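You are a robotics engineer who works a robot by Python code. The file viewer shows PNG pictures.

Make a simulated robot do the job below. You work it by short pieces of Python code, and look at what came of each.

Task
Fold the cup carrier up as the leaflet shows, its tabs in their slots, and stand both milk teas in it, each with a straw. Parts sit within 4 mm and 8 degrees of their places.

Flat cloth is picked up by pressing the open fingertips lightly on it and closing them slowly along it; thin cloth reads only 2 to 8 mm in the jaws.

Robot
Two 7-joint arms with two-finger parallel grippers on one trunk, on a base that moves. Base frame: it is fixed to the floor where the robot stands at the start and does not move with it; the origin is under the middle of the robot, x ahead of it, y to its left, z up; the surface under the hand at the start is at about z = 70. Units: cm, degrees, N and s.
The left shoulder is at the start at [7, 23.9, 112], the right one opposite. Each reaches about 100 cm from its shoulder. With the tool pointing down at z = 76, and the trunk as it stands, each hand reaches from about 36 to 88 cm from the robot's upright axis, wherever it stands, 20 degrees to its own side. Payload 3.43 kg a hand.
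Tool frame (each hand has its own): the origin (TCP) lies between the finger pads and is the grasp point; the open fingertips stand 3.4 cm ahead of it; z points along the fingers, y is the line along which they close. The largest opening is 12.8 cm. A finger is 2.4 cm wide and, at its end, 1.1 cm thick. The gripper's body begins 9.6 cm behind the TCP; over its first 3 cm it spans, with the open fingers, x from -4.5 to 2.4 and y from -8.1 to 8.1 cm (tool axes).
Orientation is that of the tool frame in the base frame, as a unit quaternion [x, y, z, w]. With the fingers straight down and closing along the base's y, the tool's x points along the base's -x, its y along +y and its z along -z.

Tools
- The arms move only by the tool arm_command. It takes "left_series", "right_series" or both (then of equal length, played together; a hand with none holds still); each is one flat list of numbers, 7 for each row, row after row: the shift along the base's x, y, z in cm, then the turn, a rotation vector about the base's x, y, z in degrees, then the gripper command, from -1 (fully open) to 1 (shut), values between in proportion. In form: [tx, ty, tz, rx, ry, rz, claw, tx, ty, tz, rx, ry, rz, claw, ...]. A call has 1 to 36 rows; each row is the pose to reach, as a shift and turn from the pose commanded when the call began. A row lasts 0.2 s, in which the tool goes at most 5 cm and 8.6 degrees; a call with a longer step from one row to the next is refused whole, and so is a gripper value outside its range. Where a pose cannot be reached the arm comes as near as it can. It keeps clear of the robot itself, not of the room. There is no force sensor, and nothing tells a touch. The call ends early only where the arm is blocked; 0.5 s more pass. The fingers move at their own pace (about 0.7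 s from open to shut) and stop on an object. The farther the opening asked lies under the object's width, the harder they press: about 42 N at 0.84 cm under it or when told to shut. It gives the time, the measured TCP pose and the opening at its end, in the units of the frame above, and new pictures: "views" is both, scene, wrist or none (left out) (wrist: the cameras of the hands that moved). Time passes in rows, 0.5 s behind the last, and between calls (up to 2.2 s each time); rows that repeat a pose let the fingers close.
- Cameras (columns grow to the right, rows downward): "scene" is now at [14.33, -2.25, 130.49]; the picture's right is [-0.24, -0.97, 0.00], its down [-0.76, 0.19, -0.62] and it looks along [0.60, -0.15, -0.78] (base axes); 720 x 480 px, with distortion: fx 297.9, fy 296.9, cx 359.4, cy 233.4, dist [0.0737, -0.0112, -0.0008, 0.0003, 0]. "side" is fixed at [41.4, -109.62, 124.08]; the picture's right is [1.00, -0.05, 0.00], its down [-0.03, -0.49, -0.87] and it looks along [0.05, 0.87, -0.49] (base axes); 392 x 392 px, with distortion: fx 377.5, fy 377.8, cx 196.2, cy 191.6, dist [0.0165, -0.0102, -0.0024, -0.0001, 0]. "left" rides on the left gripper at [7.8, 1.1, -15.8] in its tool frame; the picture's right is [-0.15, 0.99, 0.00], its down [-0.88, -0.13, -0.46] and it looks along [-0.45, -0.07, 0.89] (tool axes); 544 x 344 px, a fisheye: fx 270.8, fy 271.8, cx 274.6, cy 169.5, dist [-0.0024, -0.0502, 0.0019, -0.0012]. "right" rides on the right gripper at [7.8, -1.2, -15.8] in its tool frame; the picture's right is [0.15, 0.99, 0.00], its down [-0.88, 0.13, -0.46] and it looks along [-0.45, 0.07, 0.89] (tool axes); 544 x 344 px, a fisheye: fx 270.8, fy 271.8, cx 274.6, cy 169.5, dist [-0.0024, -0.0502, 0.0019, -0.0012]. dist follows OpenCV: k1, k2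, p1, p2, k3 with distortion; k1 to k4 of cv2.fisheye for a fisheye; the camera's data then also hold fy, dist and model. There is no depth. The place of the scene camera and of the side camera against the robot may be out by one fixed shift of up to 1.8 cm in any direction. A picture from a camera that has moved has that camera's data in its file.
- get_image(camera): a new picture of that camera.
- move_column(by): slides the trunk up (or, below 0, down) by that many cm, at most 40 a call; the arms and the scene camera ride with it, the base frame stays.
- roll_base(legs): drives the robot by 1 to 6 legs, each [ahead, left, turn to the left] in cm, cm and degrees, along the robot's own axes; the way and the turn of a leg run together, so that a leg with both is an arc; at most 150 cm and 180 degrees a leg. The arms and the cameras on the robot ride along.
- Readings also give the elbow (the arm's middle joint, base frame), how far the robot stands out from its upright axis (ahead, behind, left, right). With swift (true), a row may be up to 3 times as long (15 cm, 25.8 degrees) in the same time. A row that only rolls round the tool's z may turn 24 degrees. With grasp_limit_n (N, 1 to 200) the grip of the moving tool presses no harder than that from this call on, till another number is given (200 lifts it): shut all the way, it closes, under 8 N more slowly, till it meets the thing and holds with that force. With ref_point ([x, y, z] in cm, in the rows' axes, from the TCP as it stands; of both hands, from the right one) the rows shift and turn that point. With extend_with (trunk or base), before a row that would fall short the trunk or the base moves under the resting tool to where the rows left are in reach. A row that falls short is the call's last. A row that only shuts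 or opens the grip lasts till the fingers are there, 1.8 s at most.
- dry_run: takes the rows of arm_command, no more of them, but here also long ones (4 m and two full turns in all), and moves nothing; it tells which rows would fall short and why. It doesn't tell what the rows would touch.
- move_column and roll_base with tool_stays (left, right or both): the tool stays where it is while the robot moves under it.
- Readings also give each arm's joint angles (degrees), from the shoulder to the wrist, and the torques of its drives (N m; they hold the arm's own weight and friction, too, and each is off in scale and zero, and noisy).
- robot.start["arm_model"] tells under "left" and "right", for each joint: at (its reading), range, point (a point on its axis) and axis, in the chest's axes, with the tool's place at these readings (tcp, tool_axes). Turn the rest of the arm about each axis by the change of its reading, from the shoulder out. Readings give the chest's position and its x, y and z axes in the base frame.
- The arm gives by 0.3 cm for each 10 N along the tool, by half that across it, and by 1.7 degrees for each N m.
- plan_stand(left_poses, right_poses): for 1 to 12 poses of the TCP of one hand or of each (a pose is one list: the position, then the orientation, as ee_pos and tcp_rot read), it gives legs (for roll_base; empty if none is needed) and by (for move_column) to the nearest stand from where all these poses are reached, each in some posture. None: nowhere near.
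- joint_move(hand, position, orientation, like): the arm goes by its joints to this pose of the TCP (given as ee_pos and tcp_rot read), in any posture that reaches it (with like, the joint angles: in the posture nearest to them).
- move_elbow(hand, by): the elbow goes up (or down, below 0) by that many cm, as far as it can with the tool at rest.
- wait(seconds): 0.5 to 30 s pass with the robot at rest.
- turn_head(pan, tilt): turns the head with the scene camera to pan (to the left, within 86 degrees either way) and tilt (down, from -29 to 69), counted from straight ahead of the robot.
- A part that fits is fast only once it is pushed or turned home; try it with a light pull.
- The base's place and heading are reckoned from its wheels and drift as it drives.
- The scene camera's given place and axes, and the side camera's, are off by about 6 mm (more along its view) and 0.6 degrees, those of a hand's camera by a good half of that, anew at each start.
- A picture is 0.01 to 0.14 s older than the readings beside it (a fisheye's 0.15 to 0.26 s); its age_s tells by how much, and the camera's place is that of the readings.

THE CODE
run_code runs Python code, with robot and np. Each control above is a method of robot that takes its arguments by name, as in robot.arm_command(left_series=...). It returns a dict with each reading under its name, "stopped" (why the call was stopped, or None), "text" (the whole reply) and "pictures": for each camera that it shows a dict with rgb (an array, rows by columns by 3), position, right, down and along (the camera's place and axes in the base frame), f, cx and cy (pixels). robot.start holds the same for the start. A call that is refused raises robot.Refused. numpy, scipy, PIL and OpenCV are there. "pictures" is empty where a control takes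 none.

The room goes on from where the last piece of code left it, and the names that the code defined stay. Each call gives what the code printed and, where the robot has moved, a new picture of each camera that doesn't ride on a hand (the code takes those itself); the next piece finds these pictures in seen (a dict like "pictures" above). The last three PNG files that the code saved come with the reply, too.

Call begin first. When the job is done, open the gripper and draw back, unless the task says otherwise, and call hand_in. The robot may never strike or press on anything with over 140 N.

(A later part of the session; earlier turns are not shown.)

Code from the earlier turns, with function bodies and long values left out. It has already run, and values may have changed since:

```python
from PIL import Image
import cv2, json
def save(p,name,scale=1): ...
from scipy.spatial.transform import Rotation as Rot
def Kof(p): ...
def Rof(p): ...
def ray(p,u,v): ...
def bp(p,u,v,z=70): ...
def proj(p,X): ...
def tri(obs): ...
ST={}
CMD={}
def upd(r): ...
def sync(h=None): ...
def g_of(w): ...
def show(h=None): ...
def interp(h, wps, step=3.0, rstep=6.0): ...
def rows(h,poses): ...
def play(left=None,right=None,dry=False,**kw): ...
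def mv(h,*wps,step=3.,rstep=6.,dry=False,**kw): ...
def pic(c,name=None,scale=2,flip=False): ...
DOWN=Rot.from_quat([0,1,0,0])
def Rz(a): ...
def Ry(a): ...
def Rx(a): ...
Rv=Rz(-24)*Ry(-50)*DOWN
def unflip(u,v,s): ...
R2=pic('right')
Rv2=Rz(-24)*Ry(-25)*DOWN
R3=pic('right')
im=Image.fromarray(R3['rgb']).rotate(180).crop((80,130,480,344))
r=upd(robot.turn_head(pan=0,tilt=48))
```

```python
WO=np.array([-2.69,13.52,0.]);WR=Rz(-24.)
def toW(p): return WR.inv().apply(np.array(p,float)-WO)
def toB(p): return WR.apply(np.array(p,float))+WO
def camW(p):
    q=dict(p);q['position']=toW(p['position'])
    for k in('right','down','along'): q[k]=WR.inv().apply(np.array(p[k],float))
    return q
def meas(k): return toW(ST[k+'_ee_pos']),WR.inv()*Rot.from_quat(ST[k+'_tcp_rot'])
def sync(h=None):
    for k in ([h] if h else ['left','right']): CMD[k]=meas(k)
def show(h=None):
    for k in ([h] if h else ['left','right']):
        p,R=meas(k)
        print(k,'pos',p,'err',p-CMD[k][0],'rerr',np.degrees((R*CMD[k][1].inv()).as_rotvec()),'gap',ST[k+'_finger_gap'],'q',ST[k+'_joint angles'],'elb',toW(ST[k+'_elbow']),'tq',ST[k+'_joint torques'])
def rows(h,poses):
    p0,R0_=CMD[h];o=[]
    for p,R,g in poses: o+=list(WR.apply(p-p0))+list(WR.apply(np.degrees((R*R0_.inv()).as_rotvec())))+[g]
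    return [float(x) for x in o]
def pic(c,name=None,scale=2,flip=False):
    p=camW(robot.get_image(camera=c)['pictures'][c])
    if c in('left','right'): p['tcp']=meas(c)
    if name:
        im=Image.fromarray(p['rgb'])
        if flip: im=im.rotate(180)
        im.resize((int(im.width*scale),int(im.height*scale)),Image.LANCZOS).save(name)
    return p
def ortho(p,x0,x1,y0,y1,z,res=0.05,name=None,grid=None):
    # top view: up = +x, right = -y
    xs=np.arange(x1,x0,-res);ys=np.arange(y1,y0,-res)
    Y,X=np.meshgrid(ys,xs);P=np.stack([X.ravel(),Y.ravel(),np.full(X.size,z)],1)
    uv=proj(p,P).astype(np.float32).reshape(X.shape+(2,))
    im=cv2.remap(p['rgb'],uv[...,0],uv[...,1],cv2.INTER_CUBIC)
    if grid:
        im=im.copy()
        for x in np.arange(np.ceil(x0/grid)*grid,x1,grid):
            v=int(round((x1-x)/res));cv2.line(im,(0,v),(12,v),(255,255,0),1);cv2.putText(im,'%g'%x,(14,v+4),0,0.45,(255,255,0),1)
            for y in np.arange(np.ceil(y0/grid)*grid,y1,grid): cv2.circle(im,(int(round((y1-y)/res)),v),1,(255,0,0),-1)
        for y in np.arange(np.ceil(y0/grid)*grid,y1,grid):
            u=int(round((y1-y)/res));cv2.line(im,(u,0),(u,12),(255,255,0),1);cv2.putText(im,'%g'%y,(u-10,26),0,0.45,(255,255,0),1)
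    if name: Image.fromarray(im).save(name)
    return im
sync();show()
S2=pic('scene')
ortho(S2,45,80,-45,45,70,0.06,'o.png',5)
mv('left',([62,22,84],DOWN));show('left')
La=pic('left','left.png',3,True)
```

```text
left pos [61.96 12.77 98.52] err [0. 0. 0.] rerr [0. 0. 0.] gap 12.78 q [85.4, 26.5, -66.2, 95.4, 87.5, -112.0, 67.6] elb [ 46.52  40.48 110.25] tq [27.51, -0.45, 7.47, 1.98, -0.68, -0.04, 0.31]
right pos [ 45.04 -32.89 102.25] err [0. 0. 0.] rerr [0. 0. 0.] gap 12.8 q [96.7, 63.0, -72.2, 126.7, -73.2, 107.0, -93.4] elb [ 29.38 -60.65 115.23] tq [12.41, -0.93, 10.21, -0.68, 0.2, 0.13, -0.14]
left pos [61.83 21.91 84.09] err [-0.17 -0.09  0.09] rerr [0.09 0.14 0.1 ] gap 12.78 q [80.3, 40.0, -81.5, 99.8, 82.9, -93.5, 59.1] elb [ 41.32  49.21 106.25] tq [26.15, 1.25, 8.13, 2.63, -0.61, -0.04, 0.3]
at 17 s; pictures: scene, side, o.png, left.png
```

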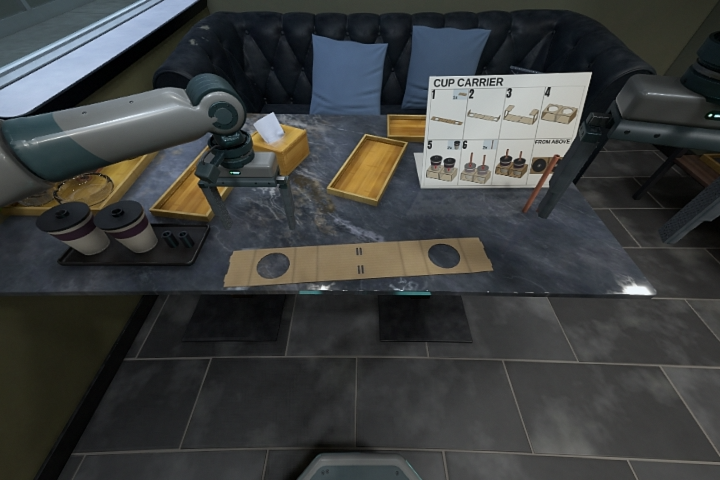

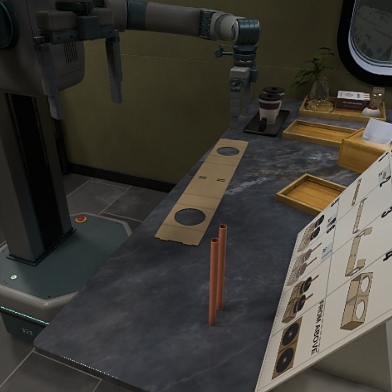

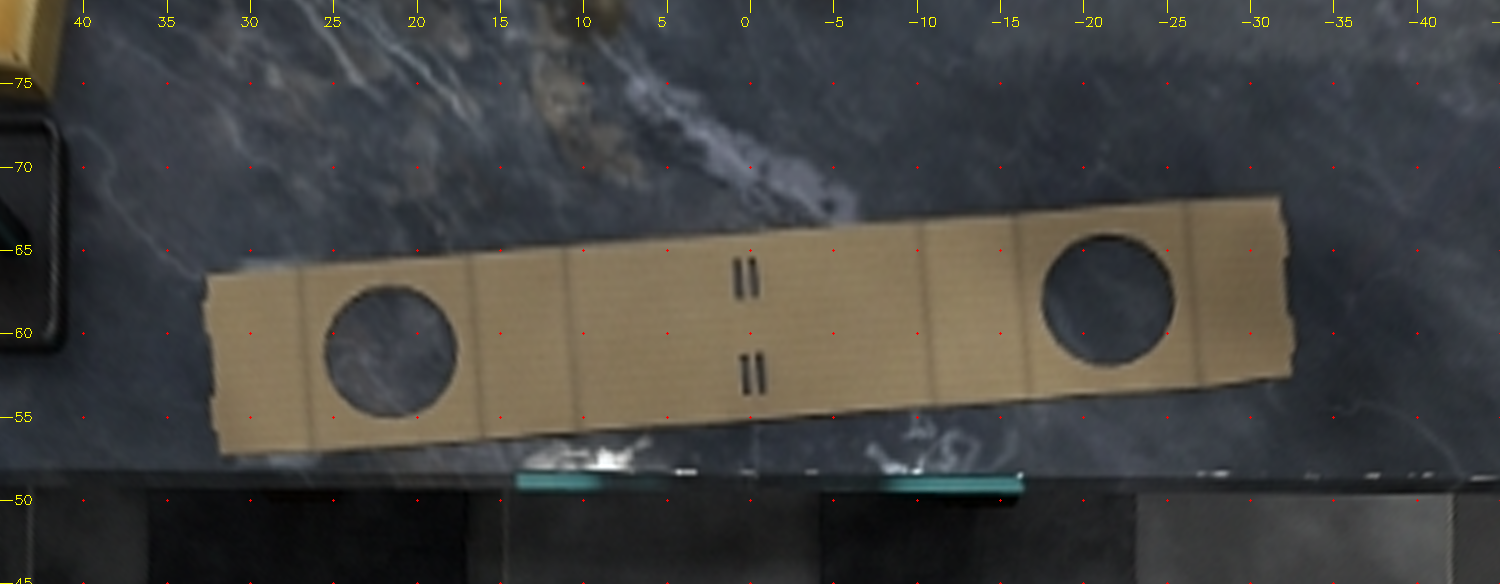

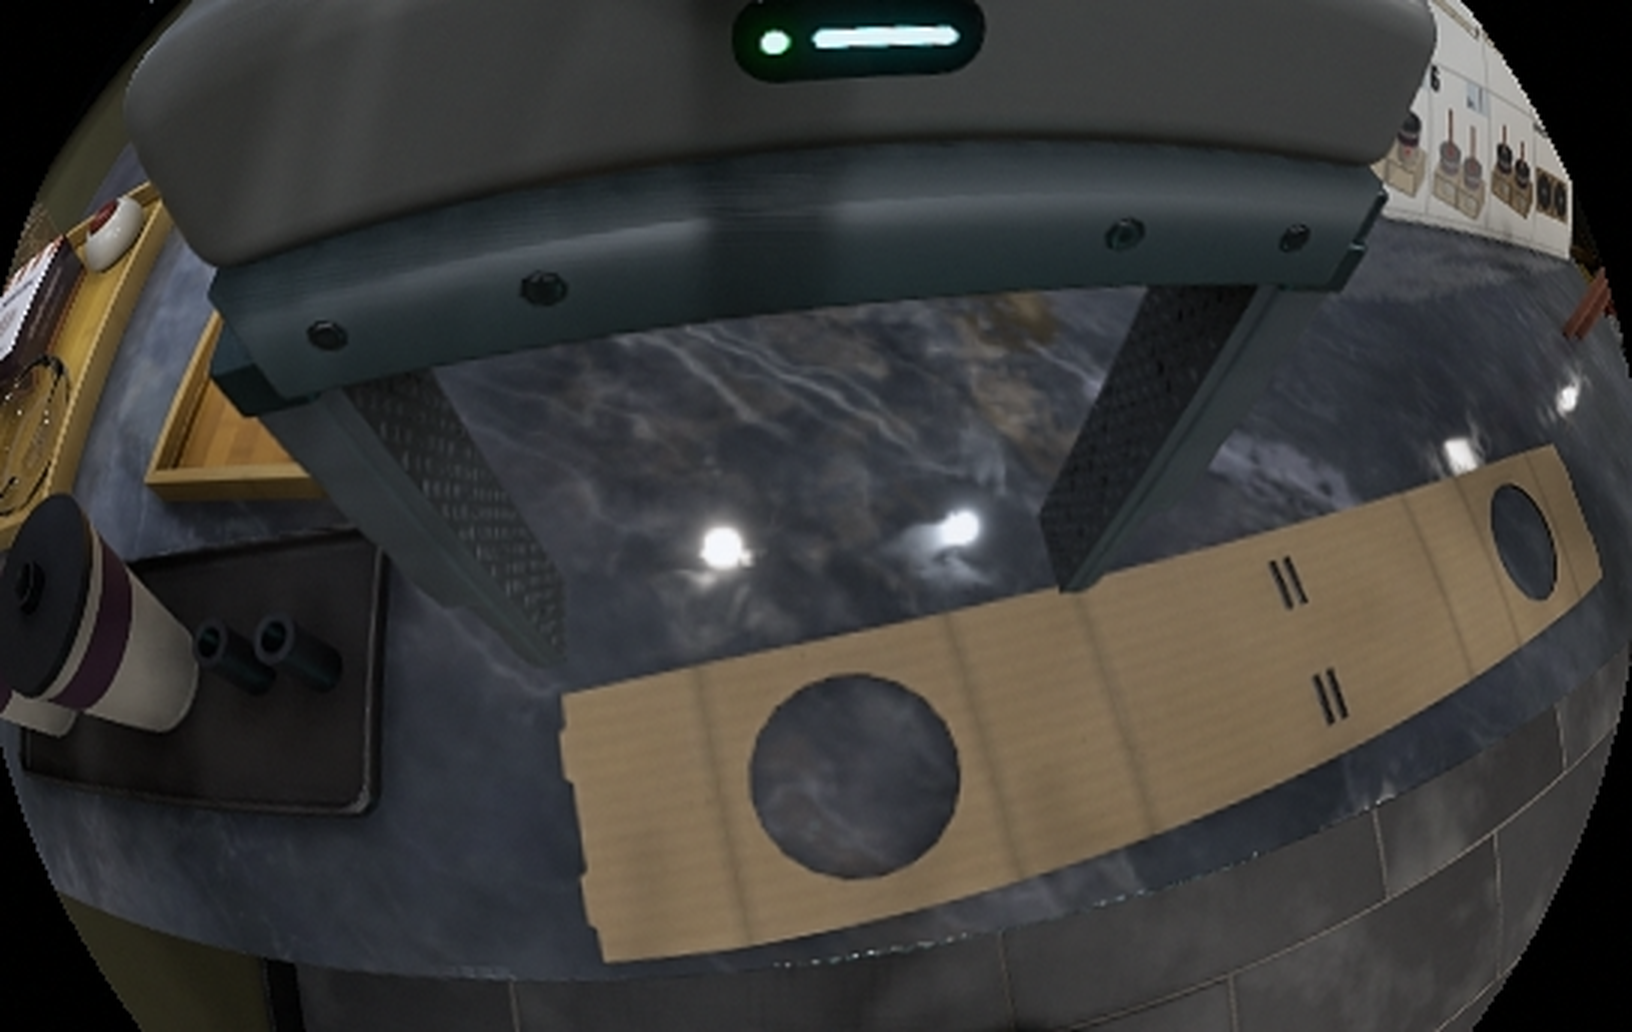

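```python
Ls=[La]
for p,R in [([60,26,77],DOWN),([61,12,77],DOWN),([61,0,77],DOWN),([61,0,80],Rz(-45)*DOWN),([61,4,80],Rz(45)*DOWN)]:
    mv('left',(p,R));robot.wait(seconds=0.5);Ls.append(pic('left'))
show('left')
ortho(Ls[1],48,68,12,36,70,0.02,'o1.png',2)
ortho(Ls[3],50,70,-12,12,70,0.02,'o2.png',2)
Rh=Ry(-78)*DOWN
mv('left',([61,20,86],DOWN),([52,24,86],Ry(-45)*DOWN),([50,24,79],Rh),dry=True)
```

```text
left pos [60.79  3.96 80.03] err [-0.21 -0.04  0.03] rerr [ 0.22 -0.12  0.2 ] gap 12.78 q [75.7, 19.3, -80.9, 93.7, 76.3, -95.0, 117.9] elb [ 47.11  35.21 101.77] tq [27.05, -0.53, 8.08, 3.06, -0.74, -0.04, 0.34]
left hand would fall short: row 16, 17, 18, 19, 20, 21, 22 (row 16: joint 4 at its end (1 is at the shoulder); short by 0.9 cm and 4.0 degrees; another posture of the arm reaches the last pose; with extend_with the robot looks for a place from which the rows are in reach)
at 29 s; pictures: scene, side, o1.png, o2.png
```

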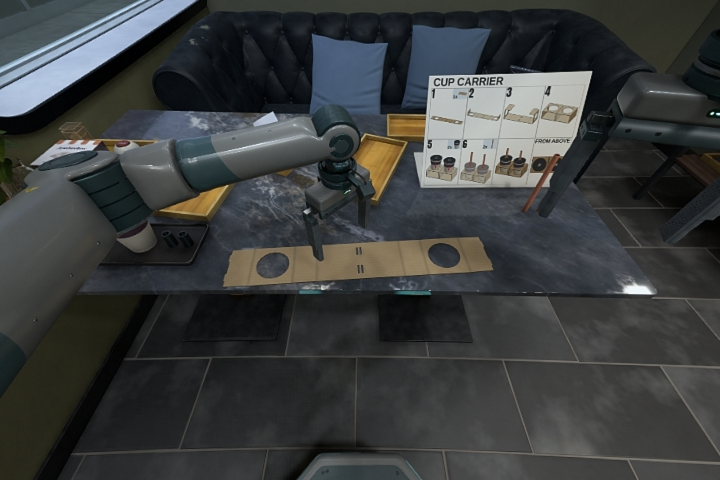

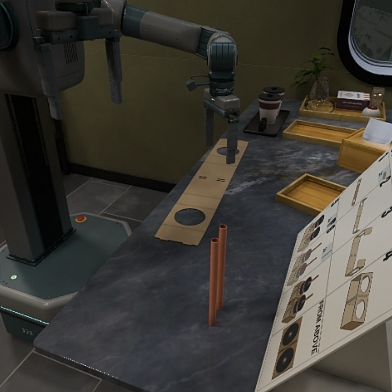

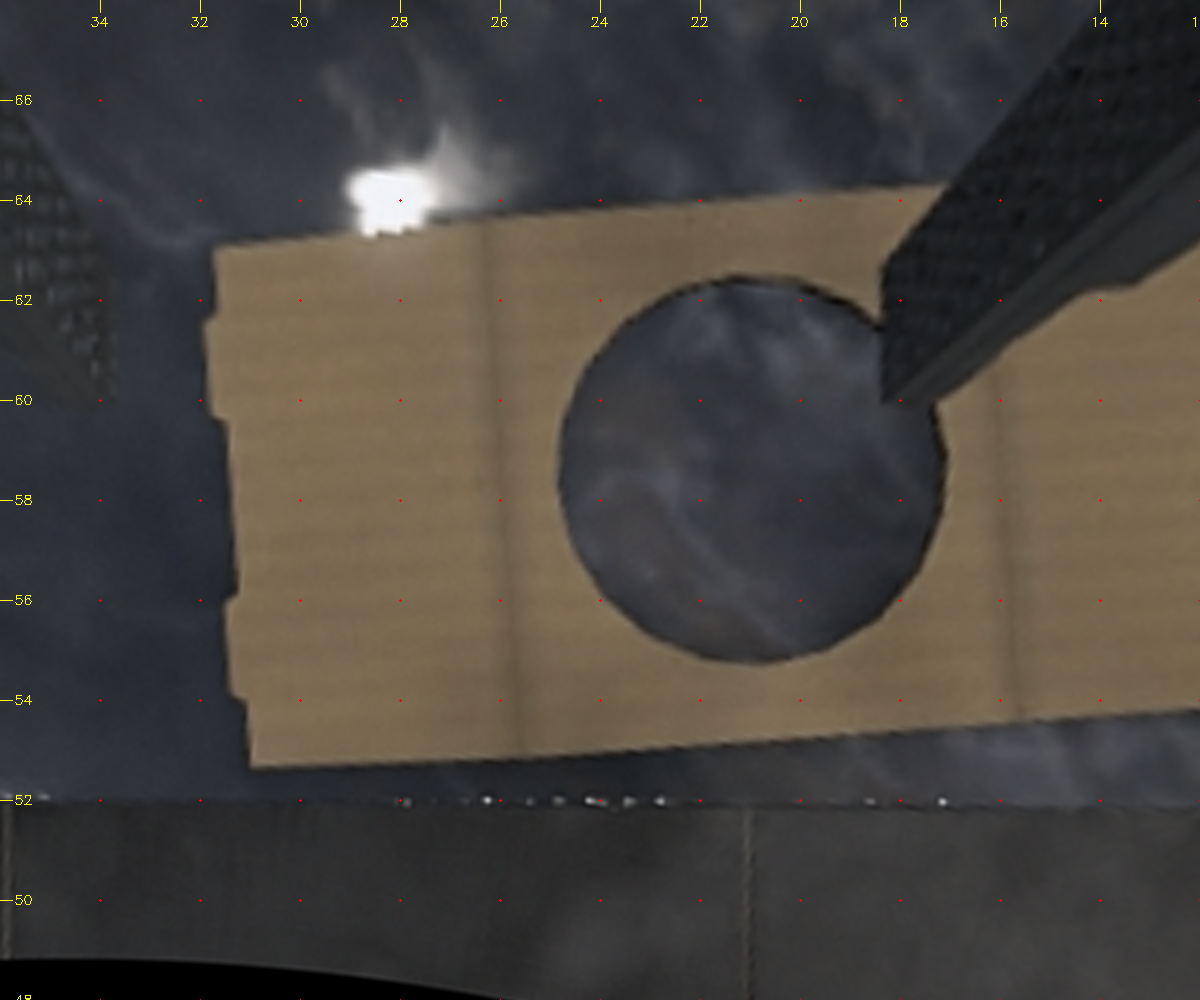

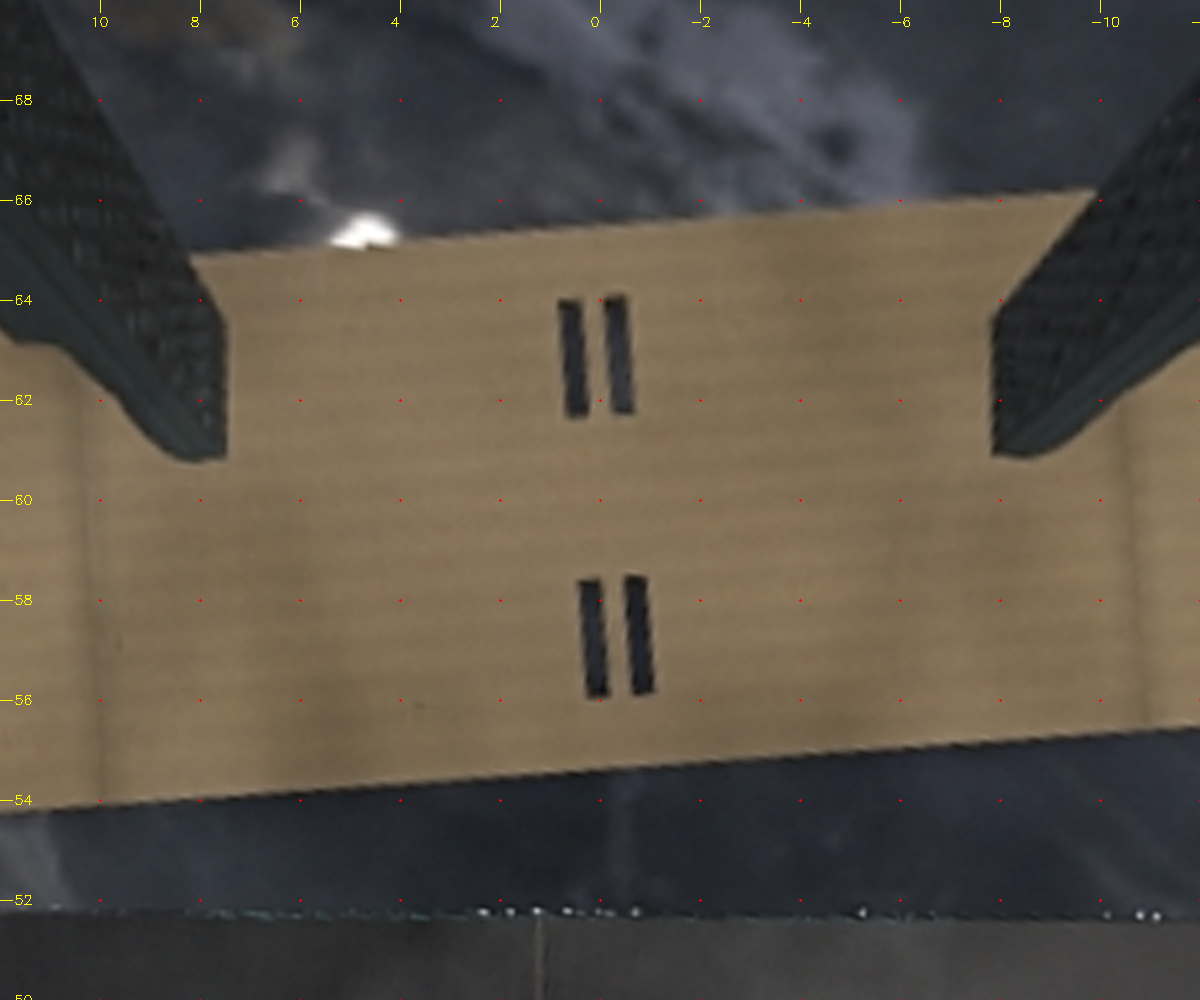

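```python
wps=[([61,20,82],DOWN),([58,22,79],Ry(-35)*DOWN),([54,22,79],Rh)]
r=mv('left',*wps,dry=True)
if 'every row' in r['text']:
    mv('left',*wps);show('left');robot.wait(seconds=0.5)
    Lg=pic('left');print(Lg['position'])
    Image.fromarray(Lg['rgb']).rotate(180).crop((70,200,470,344)).resize((1600,576),Image.LANCZOS).save('left.png')
```

```text
every row is in reach
left pos [53.89 22.13 79.14] err [-0.11  0.13  0.14] rerr [ 0.01 -0.21  0.2 ] gap 12.78 q [47.3, 50.6, -98.8, 134.7, -37.7, -88.3, 98.3] elb [28.19 54.96 91.59] tq [14.53, 5.79, 4.73, 6.97, -1.91, -0.18, 0.34]
[36.74 23.29 74.56]
at 34 s; pictures: scene, side, left.png
```

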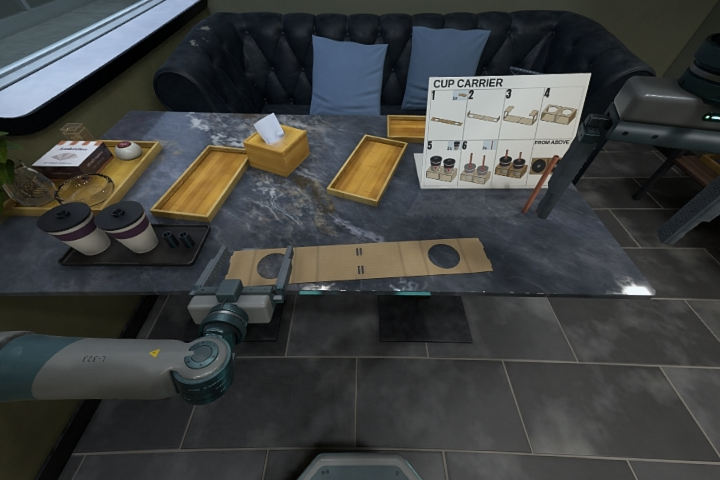

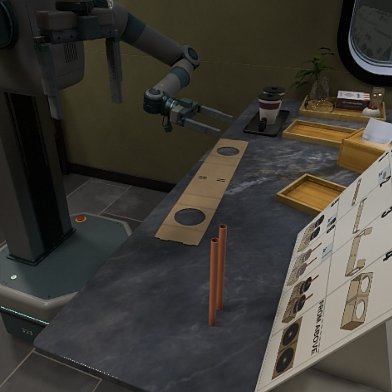

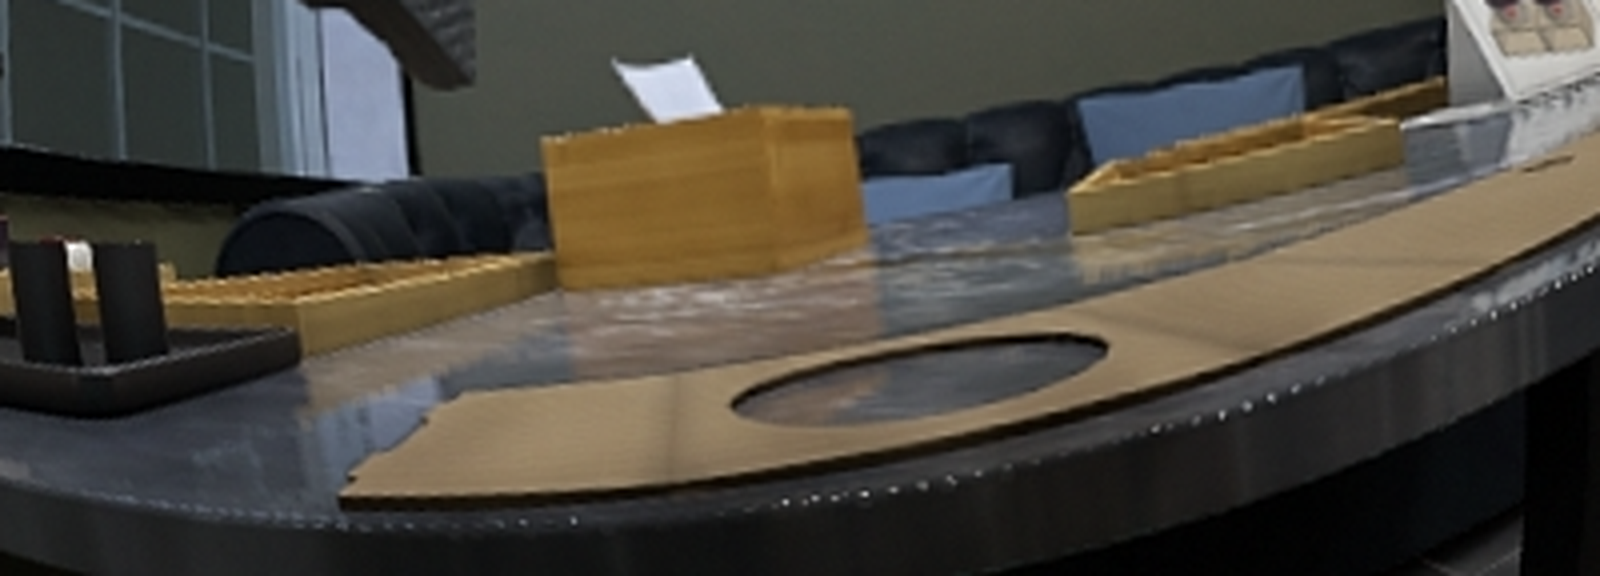

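```python
Ls.append(Lg)
mv('left',([58,22,79],Ry(-35)*DOWN));robot.wait(seconds=0.5);Ls.append(pic('left'))
mv('left',([60,20,82],Rx(25)*DOWN));robot.wait(seconds=0.5);Ls.append(pic('left'))
mv('left',([60,16,82],Rx(-25)*DOWN));robot.wait(seconds=0.5);Ls.append(pic('left'))
mv('left',([59,20,82],Rz(-80)*DOWN));robot.wait(seconds=0.5);Ls.append(pic('left'))
mv('left',([58,28,88],DOWN));show('left')
Rs=[]
for p,R in [([62,-22,84],DOWN),([63,-26,77],DOWN),([62,-12,77],DOWN),([61,-2,77],DOWN),([61,-2,80],Rz(45)*DOWN),([61,-6,80],Rz(-45)*DOWN),([62,-20,82],Rz(80)*DOWN),([62,-20,82],Rx(-25)*DOWN),([62,-16,82],Rx(25)*DOWN),([60,-22,79],Ry(-35)*DOWN),([56,-22,79],Rh)]:
    if not mv('right',(p,R)): break
    robot.wait(seconds=0.5);Rs.append(pic('right'))
show('right')
Image.fromarray(Rs[-1]['rgb']).rotate(180).crop((70,200,470,344)).resize((1600,576),Image.LANCZOS).save('right.png')
ortho(Rs[1],52,72,-36,-12,70,0.02,'o1.png',2)
```

```text
left pos [57.92 28.03 87.95] err [-0.08  0.03 -0.05] rerr [0.11 0.02 0.21] gap 12.78 q [87.5, 50.1, -85.5, 108.0, 89.1, -92.9, 57.9] elb [ 36.76  55.18 110.05] tq [23.65, -0.69, 7.93, 1.56, -0.67, -0.01, 0.38]
STOP None clock: 70.5
left_ee_pos: [61.6, 15.57, 88.05]
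left_tcp_rot: [0.207, 0.978, 0.001, 0.0]
left_finger_gap: 12.78
left_joint angles: [89.3, 50.2, -86.1, 108.1, 90.4, -93.2, 58.0]
left_joint torques: [23.38, -1.02, 7.81, 0.94, -0.68, 0.04, 0.31]
left_elbow: [53.22, 48.69, 110.14]
right_ee_pos: [46.67, -27.41, 81.59]
right_tcp_rot: [-0.279, 0.96, -0.001, 0.0]
right_finger_gap: 12.8
right_joint angles: [90.6, 35.2, -98.1, 99.5, -91.1, 82.3, -172.0]
right_joint torques: [19.84, 0.08, 12.24, 0.7, 0.27, 0.27, -0.09]
right_elbow: [18.72, -46.37, 110.16]
right hand out of reach, approached as far as the arm can: row 18 (row 18: joint 7 at its end (1 is at the shoulder); short by 0.6 cm and 6.0 degrees)
right joints allow a turn about the tool's z of: [340.0, 0.0]
trunk travel left (down, up): [-58.8, 35.2]
robot x, y, heading: [-2.69, 13.51, -24.0]
stands out: [69.2, 29.9, 62.2, 53.5]
chest position: [-2.2, 13.36, 109.95]
chest axes: [[0.9146, -0.4044, -0.0044], [0.4044, 0.9146, -0.0003], [0.0041, -0.0015, 1.0]]
head pan, tilt: [-0.1, 47.9]
right pos [ 61.74 -17.31  81.59] err [0. 0. 0.] rerr [0. 0. 0.] gap 12.8 q [90.6, 35.2, -98.1, 99.5, -91.1, 82.3, -172.0] elb [ 43.92 -46.   110.16] tq [19.84, 0.08, 12.24, 0.7, 0.27, 0.27, -0.09]
at 70 s; pictures: scene, side, right.png, o1.png
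```

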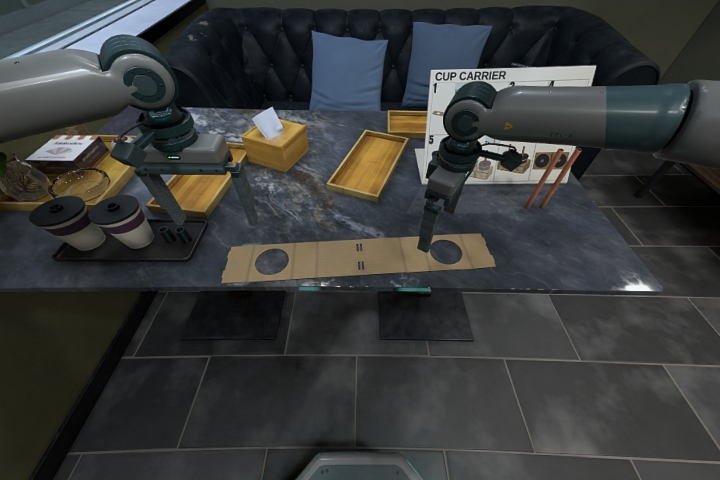

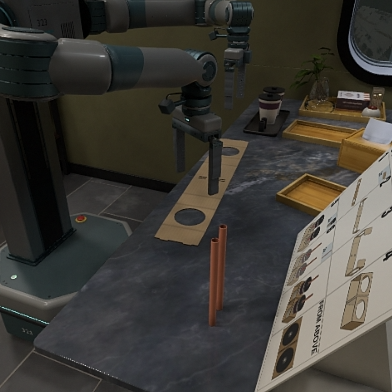

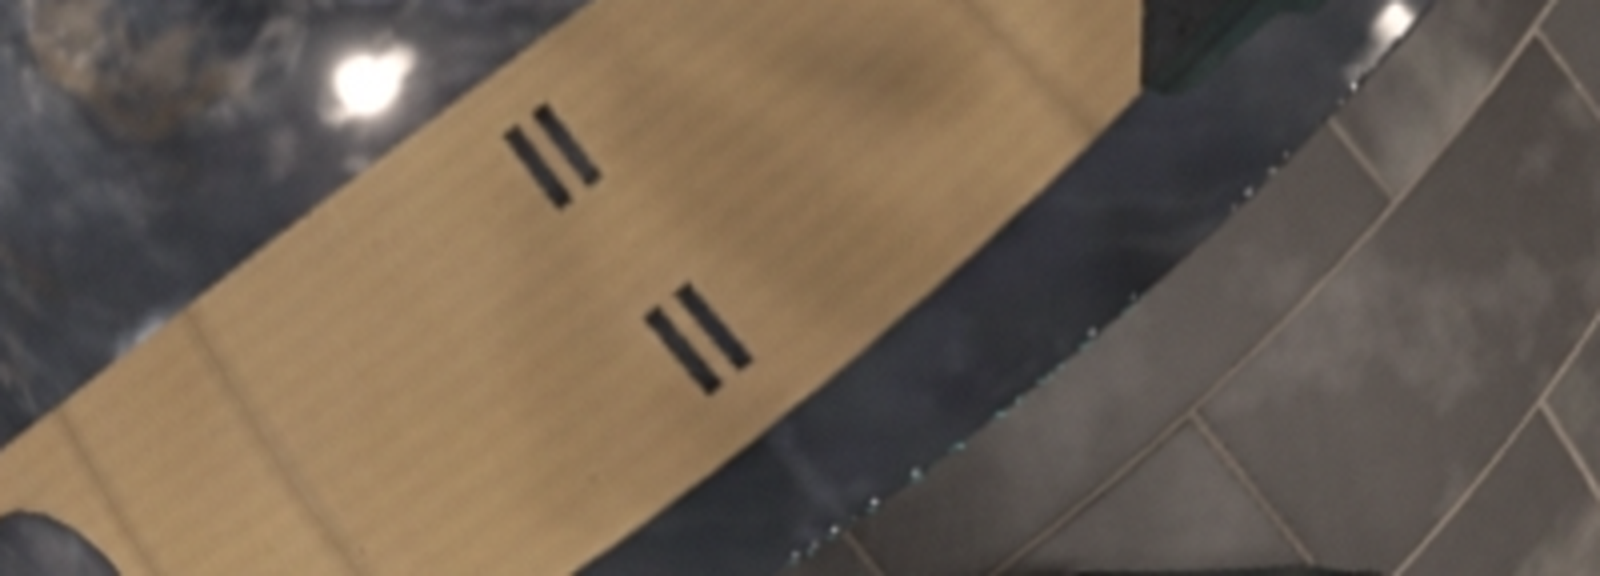

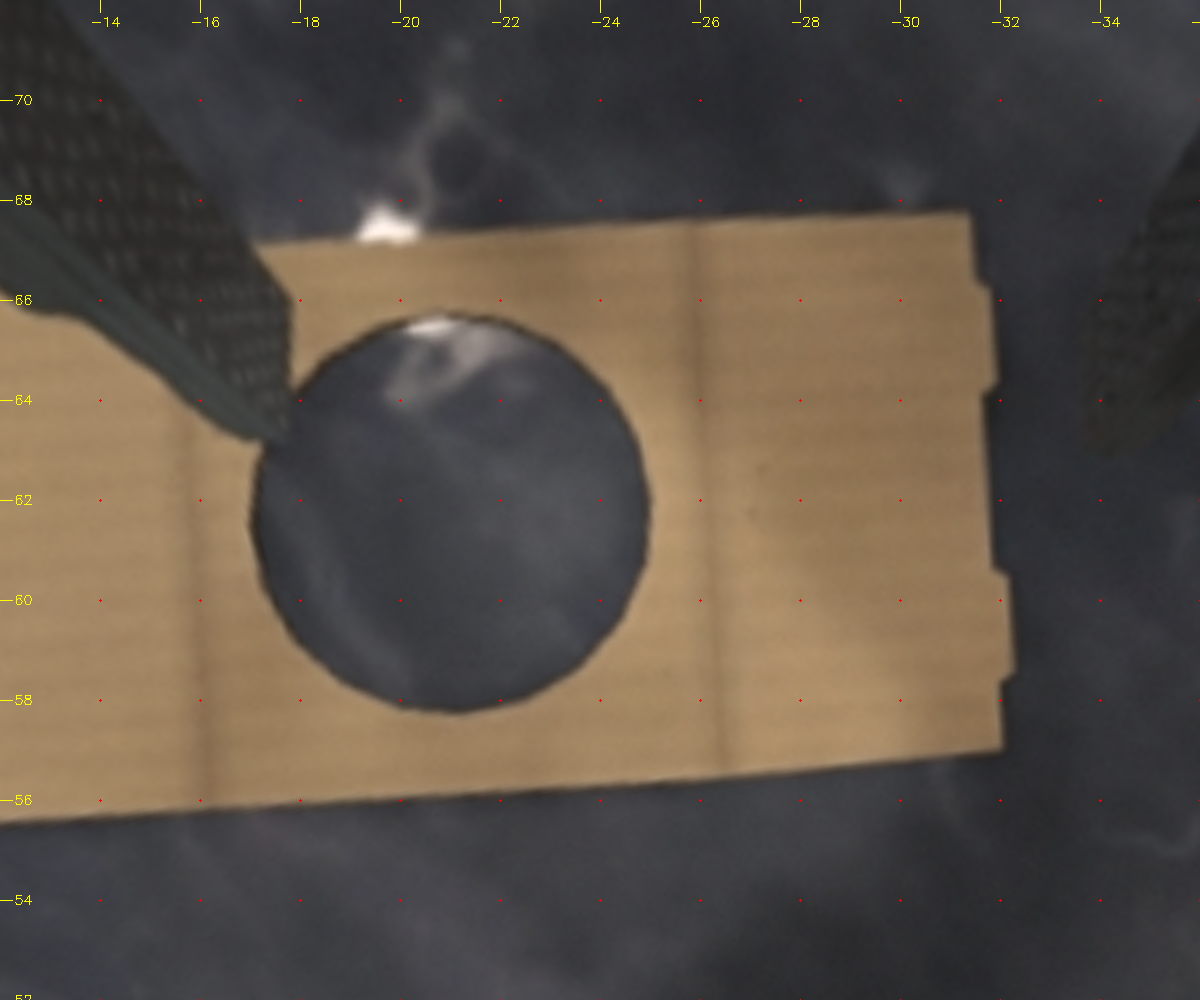

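```python
robot.wait(seconds=0.5);Rs.append(pic('right'))
for p,R in [([62,-20,82],Rz(-80)*DOWN),([62,-20,82],Rx(-25)*DOWN),([62,-16,82],Rx(25)*DOWN),([60,-22,79],Ry(-35)*DOWN),([56,-22,79],Rh)]:
    if not mv('right',(p,R)): break
    robot.wait(seconds=0.5);Rs.append(pic('right'))
show('right')
from scipy.optimize import least_squares
from scipy.ndimage import map_coordinates
def adj(p,c):
    # c: 3 shift (camera axes), 3 rot deg (camera axes)
    q=dict(p);R=Rof(p);q['position']=p['position']+R@c[:3];R2=R@Rot.from_rotvec(np.radians(c[3:6])).as_matrix()
    q['right'],q['down'],q['along']=R2.T;return q
def blank_pts(d):
    W,sh,rh,ss,sa,sw,sl=d;P=[];N=[]
    for sg in(1,-1):
        for s in np.arange(-25,25.1,1.0): P.append((sg*W,s));N.append((sg,0))
        for t in np.arange(0,360,10):
            c,s=np.cos(np.radians(t)),np.sin(np.radians(t));P.append((rh*c,sg*sh+rh*s));N.append((-c,-s))
        for sa_ in(1,-1):
            for t in(-.7,-.35,0,.35,.7):
                for e in(1,-1): P.append((sa_*sa+t,sg*ss+e*sw));N.append((0,-e))
            for e in(1,-1): P.append((sa_*sa+e*sl,sg*ss));N.append((-e,0))
    return np.array(P),np.array(N,float)
def b2w(P,pose):
    x,y,z,a=pose;c,s=np.cos(np.radians(a)),np.sin(np.radians(a))
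    return np.stack([x+c*P[:,0]-s*P[:,1],y+s*P[:,0]+c*P[:,1],np.full(len(P),z)],1)
def tan_img(p):
    f=p['rgb'].astype(float);return f[...,0]-f[...,2]*0.9
def find_edges(p,X,Xn,rng,thr=14):
    T=tan_img(p);uv=proj(p,X);n=proj(p,Xn)-uv;n/=np.linalg.norm(n,axis=1)[:,None]
    ts=np.arange(-rng,rng+.01,.25);out=[]
    for i in range(len(X)):
        if not(8<uv[i,0]<T.shape[1]-8 and 6<uv[i,1]<T.shape[0]-6): continue
        if p.get('model')=='fisheye' and np.hypot(uv[i,0]-p['cx'],uv[i,1]-p['cy'])>235: continue
        q=uv[i]+ts[:,None]*n[i];v=map_coordinates(T,[q[:,1],q[:,0]],order=1,mode='nearest')
        g=v[:-8]-v[8:];k=np.argmax(g)
        if g[k]<thr or k==0 or k==len(g)-1: continue
        w=np.clip(g-0.7*g[k],0,None);w[np.abs(np.arange(len(g))-k)>6]=0
        t=(w*ts[4:-4]).sum()/w.sum();out.append((i,uv[i]+t*n[i],n[i]))
    return out
views=[('left',p) for p in Ls]+[('right',p) for p in Rs]
x=np.r_[np.zeros(12),60.05,-0.2,70.2,4.0,5.4,21.0,3.9,0.45,2.8,0.22,1.18]
def cam_of(x,h,p): return adj(p,x[:6] if h=='left' else x[6:12])
for rng in(8,5,3,2.5):
    P,N=blank_pts(x[16:]);X=b2w(P,x[12:16]);Xn=b2w(P+.05*N,x[12:16]);E=[]
    for h,p in views:
        e=find_edges(cam_of(x,h,p),X,Xn,rng)
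        if rng>4: e=[a for a in e if abs(P[a[0],1])>1 or abs(P[a[0],0])>5]
        E.append((np.array([a[0] for a in e]),np.array([a[1] for a in e]),np.array([a[2] for a in e])))
    x0=x.copy()
    def res(x):
        P,N=blank_pts(x[16:]);X=b2w(P,x[12:16]);r=[]
        for (h,p),(i,uv,n) in zip(views,E): r.append(((proj(cam_of(x,h,p),X[i])-uv)*n).sum(1))
        return np.concatenate(r+[x[:12]*2,(x[16:]-x0[16:])*3])
    s=least_squares(res,x,loss='soft_l1',f_scale=0.7);x=s.x
    print(rng,x,np.median(np.abs(s.fun)),len(s.fun))
```

```text
STOP None clock: 86.6
left_ee_pos: [61.64, 15.64, 88.03]
left_tcp_rot: [0.207, 0.978, 0.001, -0.001]
left_finger_gap: 12.78
left_joint angles: [87.8, 50.1, -85.7, 108.1, 89.3, -92.8, 57.9]
left_joint torques: [23.27, -0.15, 7.88, 1.23, -0.63, 0.01, 0.29]
left_elbow: [52.98, 48.53, 110.24]
right_ee_pos: [42.01, -30.49, 79.04]
right_tcp_rot: [0.19, 0.889, -0.089, 0.407]
right_finger_gap: 12.8
right_joint angles: [78.3, 49.0, -108.0, 133.1, -164.9, 80.2, -80.5]
right_joint torques: [14.54, 1.61, 9.58, 3.23, -0.87, 0.37, -0.09]
right_elbow: [8.85, -51.11, 104.16]
right hand out of reach, approached as far as the arm can: row 4 (row 4: joint 5 at its end (1 is at the shoulder); short by 0.7 cm and 7.0 degrees)
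right joints allow a turn about the tool's z of: [270.0, -100.0]
trunk travel left (down, up): [-58.7, 35.3]
robot x, y, heading: [-2.69, 13.51, -24.0]
stands out: [63.4, 29.9, 62.2, 62.0]
chest position: [-2.21, 13.29, 111.08]
chest axes: [[0.9146, -0.4044, -0.0039], [0.4044, 0.9146, -0.0004], [0.0037, -0.0012, 1.0]]
head pan, tilt: [-0.1, 47.9]
right pos [ 58.74 -22.02  79.04] err [0. 0. 0.] rerr [0. 0. 0.] gap 12.8 q [78.3, 49.0, -108.0, 133.1, -164.9, 80.2, -80.5] elb [ 36.83 -54.35 104.16] tq [14.54, 1.61, 9.58, 3.23, -0.87, 0.37, -0.09]
8 [ 0.13  0.14 -0.22  0.    0.12 -0.03  0.33 -0.11  0.42 -0.13 -0.1  -0.71 60.14 -0.03 70.31  4.18  5.43 21.01  3.86  0.45  2.8   0.22  1.18] 0.3588001720856836 2346
5 [ 0.14  0.12 -0.19 -0.02  0.09  0.01  0.23 -0.15  0.39 -0.23  0.09 -0.63 60.14 -0.02 70.27  4.15  5.42 21.01  3.86  0.45  2.8   0.22  1.18] 0.3445664686356407 2320
3 [ 0.03  0.1  -0.21  0.    0.25  0.02  0.27 -0.13  0.37 -0.15  0.05 -0.66 60.12 -0.04 70.27  4.19  5.43 21.    3.86  0.46  2.81  0.23  1.18] 0.3446997916575774 3130
2.5 [ 0.02  0.09 -0.2  -0.    0.26  0.01  0.26 -0.14  0.37 -0.15  0.06 -0.66 60.12 -0.04 70.27  4.19  5.43 20.99  3.86  0.46  2.81  0.23  1.18] 0.3393149997074332 3103
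at 87 s; pictures: scene, side
```

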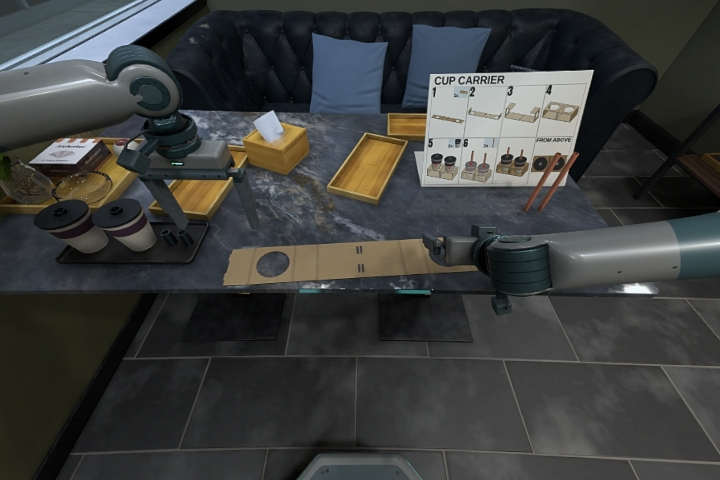

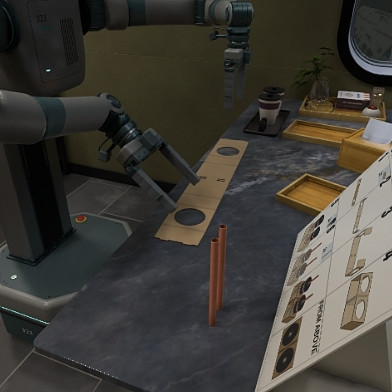

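```python
CAL={'left':x[:6].copy(),'right':x[6:12].copy()};BD=x[16:].copy();BP=x[12:16].copy()
_pic0=pic
def pic(c,name=None,scale=2,flip=False):
    p=_pic0(c,name,scale,flip)
    return adj(p,CAL[c]) if c in CAL else p
AM=robot.start['arm_model']
def fk(h,q,full=False):
    m=AM[h];R=np.eye(3);t=np.zeros(3);pts=[]
    for i in range(7):
        a=np.array(m['axis'][i]);a=a/np.linalg.norm(a);p=np.array(m['point'][i]);pts.append(R@p+t)
        Ri=Rot.from_rotvec(a*np.radians(q[i]-m['at'][i])).as_matrix()
        t=t+R@(p-Ri@p);R=R@Ri
    C=np.array(ST['chest axes']).T;c=np.array(ST['chest position'])
    T=np.array(m['tool_axes']).T
    P=toW(C@(R@np.array(m['tcp'])+t)+c);O=WR.inv()*Rot.from_matrix(C@R@T)
    return (P,O,[toW(C@p+c) for p in pts]) if full else (P,O)
for h in('left','right'):
    P,O=fk(h,ST[h+'_joint angles']);print(P-meas(h)[0],np.degrees((O*meas(h)[1].inv()).magnitude()))
def ik(h,p,R,q0,w=0.01):
    lo,hi=np.array(AM[h]['range']).T;q0=np.clip(np.array(q0,float),lo+.1,hi-.1)
    def f(q):
        P,O=fk(h,q);return np.r_[P-p,np.degrees((O*R.inv()).as_rotvec())*.5,(q-q0)*w]
    s=least_squares(f,q0,bounds=(lo,hi));return s.x,np.linalg.norm(s.fun[:6])
print(ik('right',np.array([55,-28,90]),DOWN,ST['left_joint angles']))
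H0=Ry(-90)*DOWN  # z=+X, x=down
for h,sg,q in(('left',1,[47,50,-98,134,-37,-88,98]),('right',-1,[47,50,-98,134,-37,-88,98])):
    for s_,z_ in((29,70),(26,73),(21,70),(16,75),(13,70),(5,76)):
        qq,e=ik(h,np.array([47.6,sg*s_,z_]),H0,q);print(h,s_,qq.round(),round(e,2),fk(h,qq,True)[2][3])
```

```text
[-0.23  0.06  0.24] 0.3934849748517413
[-0.15  0.14  0.32] 0.16996542298283246
(array([ 89.16,  52.49, -84.92, 113.34,  91.32, -94.2 ,  61.02]), np.float64(0.0019529939819529507))
left 29 [  36.   55. -108.  120.  -67.  -89.  118.] 0.01 [22.15 57.29 88.45]
left 26 [  37.   53. -106.  125.  -65.  -91.  111.] 0.01 [23.13 56.39 87.83]
left 21 [  35.   45. -106.  120.  -64.  -94.  109.] 0.01 [24.96 51.9  83.73]
left 16 [  37.   39. -104.  127.  -62.  -98.   98.] 0.01 [27.21 48.85 82.4 ]
left 13 [  34.   34. -105.  118.  -63.  -98.  102.] 0.01 [27.37 45.23 79.73]
left 5 [  37.   23. -103.  122.  -59. -104.   89.] 0.01 [30.74 38.09 78.13]
right 29 [  36.   55. -108.  120.  -67.  -89.  118.] 0.01 [ 22.29 -57.16  88.64]
right 26 [  37.   53. -106.  125.  -65.  -91.  111.] 0.01 [ 23.25 -56.28  88.03]
right 21 [  35.   45. -106.  120.  -65.  -94.  109.] 0.01 [ 25.08 -51.8   83.9 ]
right 16 [  36.   40. -104.  127.  -62.  -98.   98.] 0.01 [ 27.3  -48.79  82.57]
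right 13 [  34.   34. -105.  118.  -63.  -98.  102.] 0.01 [ 27.46 -45.16  79.87]
right 5 [  37.   24. -103.  122.  -59. -104.   89.] 0.01 [ 30.82 -38.05  78.24]
at 87 s; pictures: none, as the robot has not moved
```

```python
def jmove(h,p,R,like):
    r=robot.joint_move(hand=h,position=[float(v) for v in toB(p)],orientation=[float(v) for v in (WR*R).as_quat()],like=[float(v) for v in like]);upd(r)
    if r['stopped']: print(r['text'])
    CMD[h]=(np.array(p,float),R);show(h);return r
mv('right',([58,-22,84],DOWN),([50,-26,98],DOWN));show('right')
q,e=ik('right',np.array([50,-26,98.]),DOWN,ST['left_joint angles']);print(q,e)
r=jmove('right',[50,-26,98],DOWN,q)
```

```text
right pos [ 49.78 -26.09  97.97] err [-0.22 -0.09 -0.03] rerr [0.34 0.07 0.1 ] gap 12.8 q [112.1, 52.8, -100.2, 121.4, -74.8, 89.3, -112.6] elb [ 33.63 -56.06 121.34] tq [13.95, -3.57, 10.65, -0.67, 0.3, 0.21, -0.17]
[ 97.21  52.59 -81.51 120.83 101.21 -99.82  69.69] 0.0060373705258766645
right pos [ 50.12 -26.05  97.98] err [ 0.12 -0.05 -0.02] rerr [-0.14  0.09  0.1 ] gap 12.8 q [96.2, 52.5, -80.3, 121.3, 100.9, -100.6, 70.1] elb [ 35.3  -55.78 115.24] tq [15.4, -1.29, 10.97, 0.15, 0.28, 0.04, -0.09]
at 96 s; pictures: scene, side
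```

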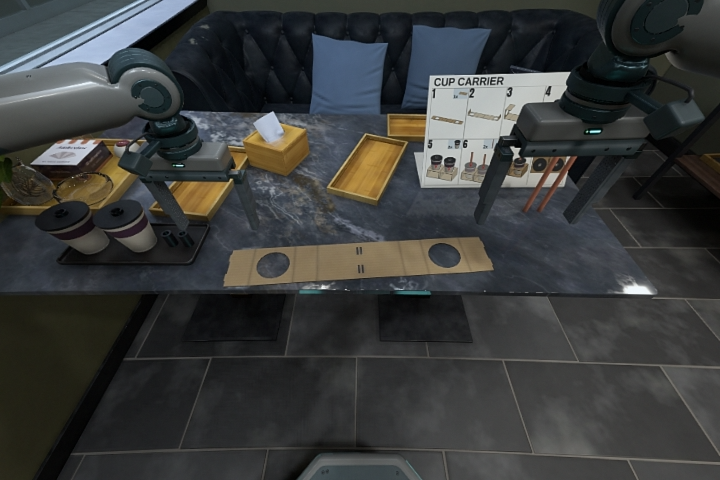

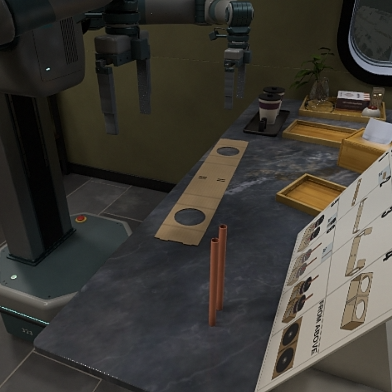

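```python
def both(wl,wr,step=3.,rstep=6.,**kw):
    a=interp('left',wl,step,rstep);b=interp('right',wr,step,rstep)
    return play(left=a,right=b,**kw)
def bpt(a,s,z,pose=None):
    X=b2w(np.array([[a,s]],float),BP if pose is None else pose)[0];X[2]=z;return X
Rd=Rz(BP[3])*DOWN
g=g_of(1.0)
both([(bpt(1.5,13.3,80),Rd,g),(bpt(1.5,13.3,74.6),Rd,g,4)],[(bpt(1.5,-13.3,80),Rd,g),(bpt(1.5,-13.3,74.6),Rd,g,4)]);show()
for z in(74.1,73.9,73.75,73.6,73.5):
    both([(bpt(1.5,13.3,z),Rd,g,2)],[(bpt(1.5,-13.3,z),Rd,g,2)])
    print(z,[ (round(meas(h)[0][2],2),ST[h+'_joint torques']) for h in('left','right')])
```

```text
left pos [60.43 13.54 74.71] err [-0.22  0.21  0.11] rerr [-0.14  0.08  0.11] gap 1.02 q [77.4, 30.8, -90.6, 97.9, 78.1, -84.5, 71.8] elb [ 44.34  43.18 102.77] tq [26.77, 0.55, 8.0, 2.51, -0.67, 0.01, 0.34]
right pos [ 62.66 -13.26  74.64] err [ 0.07 -0.06  0.04] rerr [-0.08  0.33 -0.11] gap 0.92 q [77.6, 29.6, -90.2, 93.6, 78.8, -84.4, 60.6] elb [ 44.83 -42.26 102.64] tq [19.83, 1.66, 11.43, 1.91, 0.06, 0.23, -0.18]
74.1 [(np.float64(74.19), [25.87, 0.11, 7.78, 2.63, -0.8, 0.1, 0.32]), (np.float64(73.98), [19.81, 0.8, 11.78, 2.24, 0.05, 0.2, -0.09])]
73.9 [(np.float64(73.99), [26.05, -0.04, 7.64, 2.52, -0.78, 0.08, 0.35]), (np.float64(73.89), [19.75, 0.59, 11.99, 2.11, 0.1, 0.14, -0.13])]
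73.75 [(np.float64(73.7), [26.22, -0.49, 7.81, 2.61, -0.75, 0.07, 0.31]), (np.float64(73.68), [19.85, 0.73, 11.7, 2.05, 0.17, 0.17, -0.1])]
73.6 [(np.float64(73.7), [25.24, -0.06, 7.12, 2.99, -0.68, 0.11, 0.36]), (np.float64(73.73), [18.6, 1.05, 10.76, 1.93, 0.21, 0.32, -0.11])]
73.5 [(np.float64(73.7), [24.39, 0.0, 7.15, 2.76, -0.46, 0.06, 0.26]), (np.float64(73.72), [18.02, 0.63, 9.83, 1.69, 0.25, 0.36, -0.18])]
at 103 s; pictures: scene, side
```

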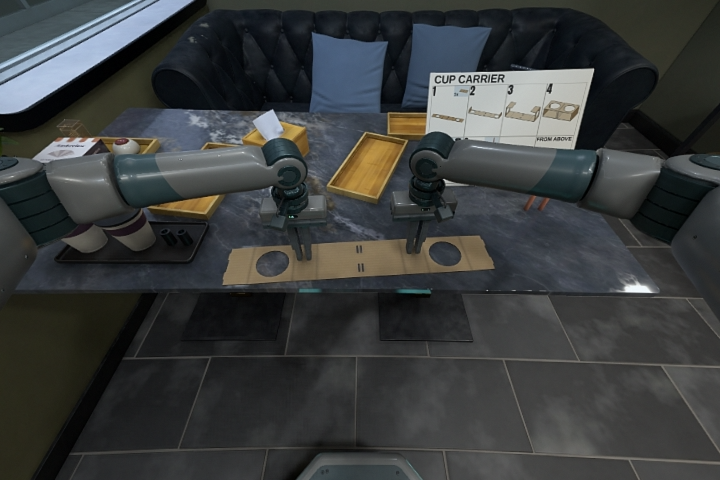

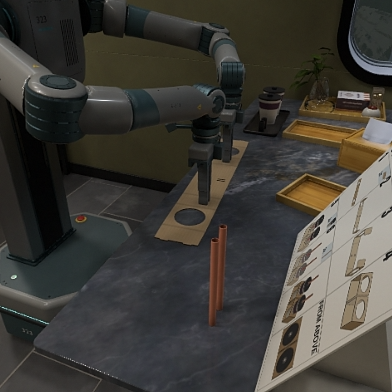

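```python
T=np.array([54.15,0,70.3,-0.3]);Rt=Rz(T[3])*DOWN
both([(bpt(1.5,13.3,73.5,T),Rt,g,14)],[(bpt(1.5,-13.3,73.5,T),Rt,g,14)]);show()
both([(bpt(1.5,13.3,76,T),Rt,g,3),([54,17,80],DOWN,-1)],[(bpt(1.5,-13.3,76,T),Rt,g,3),([54,-17,80],DOWN,-1)])
robot.wait(seconds=0.5)
def fit_blank(ps,pose,smax=26,rngs=(10,5,3),fixz=True):
    P,N=blank_pts(BD);k=np.abs(P[:,1])<=smax;P,N=P[k],N[k];pose=np.array(pose,float)
    for rng in rngs:
        X=b2w(P,pose);Xn=b2w(P+.05*N,pose);E=[]
        for p in ps:
            e=find_edges(p,X,Xn,rng)
            if rng>4: e=[a for a in e if abs(P[a[0],1])>1 or abs(P[a[0],0])>5]
            if e: E.append((p,np.array([a[0] for a in e]),np.array([a[1] for a in e]),np.array([a[2] for a in e])))
        p0=pose.copy()
        def res(v):
            X=b2w(P,v);return np.concatenate([((proj(p,X[i])-uv)*n).sum(1) for p,i,uv,n in E]+[[(v[2]-p0[2])*(1000 if fixz else .1)],(v-p0)*.1])
        s=least_squares(res,pose,loss='soft_l1',f_scale=.7);pose=s.x
    print('blank',pose,np.median(np.abs(s.fun)),len(s.fun));return pose
A,B=pic('left'),pic('right')
BP=fit_blank([A,B],T)
o=np.hstack([ortho(A,44,64,0,40,70.3,0.04,grid=2),ortho(B,44,64,-40,0,70.3,0.04,grid=2)]);Image.fromarray(o).save('o.png')
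```

```text
left pos [55.46 13.3  73.63] err [-0.26  0.    0.13] rerr [ 0.02 -0.11  0.29] gap 1.02 q [75.9, 33.2, -92.5, 107.1, 75.2, -83.7, 74.8] elb [ 43.32  44.84 101.94] tq [22.77, 0.62, 5.99, 3.97, -0.13, -0.22, 0.36]
right pos [ 55.64 -13.3   73.62] err [0.06 0.01 0.12] rerr [ 0.05 -0.22  0.29] gap 0.92 q [74.9, 33.4, -91.2, 107.1, 74.7, -84.6, 74.8] elb [ 43.14 -44.76 101.32] tq [14.05, 1.02, 6.38, 3.1, 1.64, -0.26, -0.06]
blank [54.86 -0.1  70.3  -2.63] 0.2911620457145252 88
at 109 s; pictures: scene, side, o.png
```

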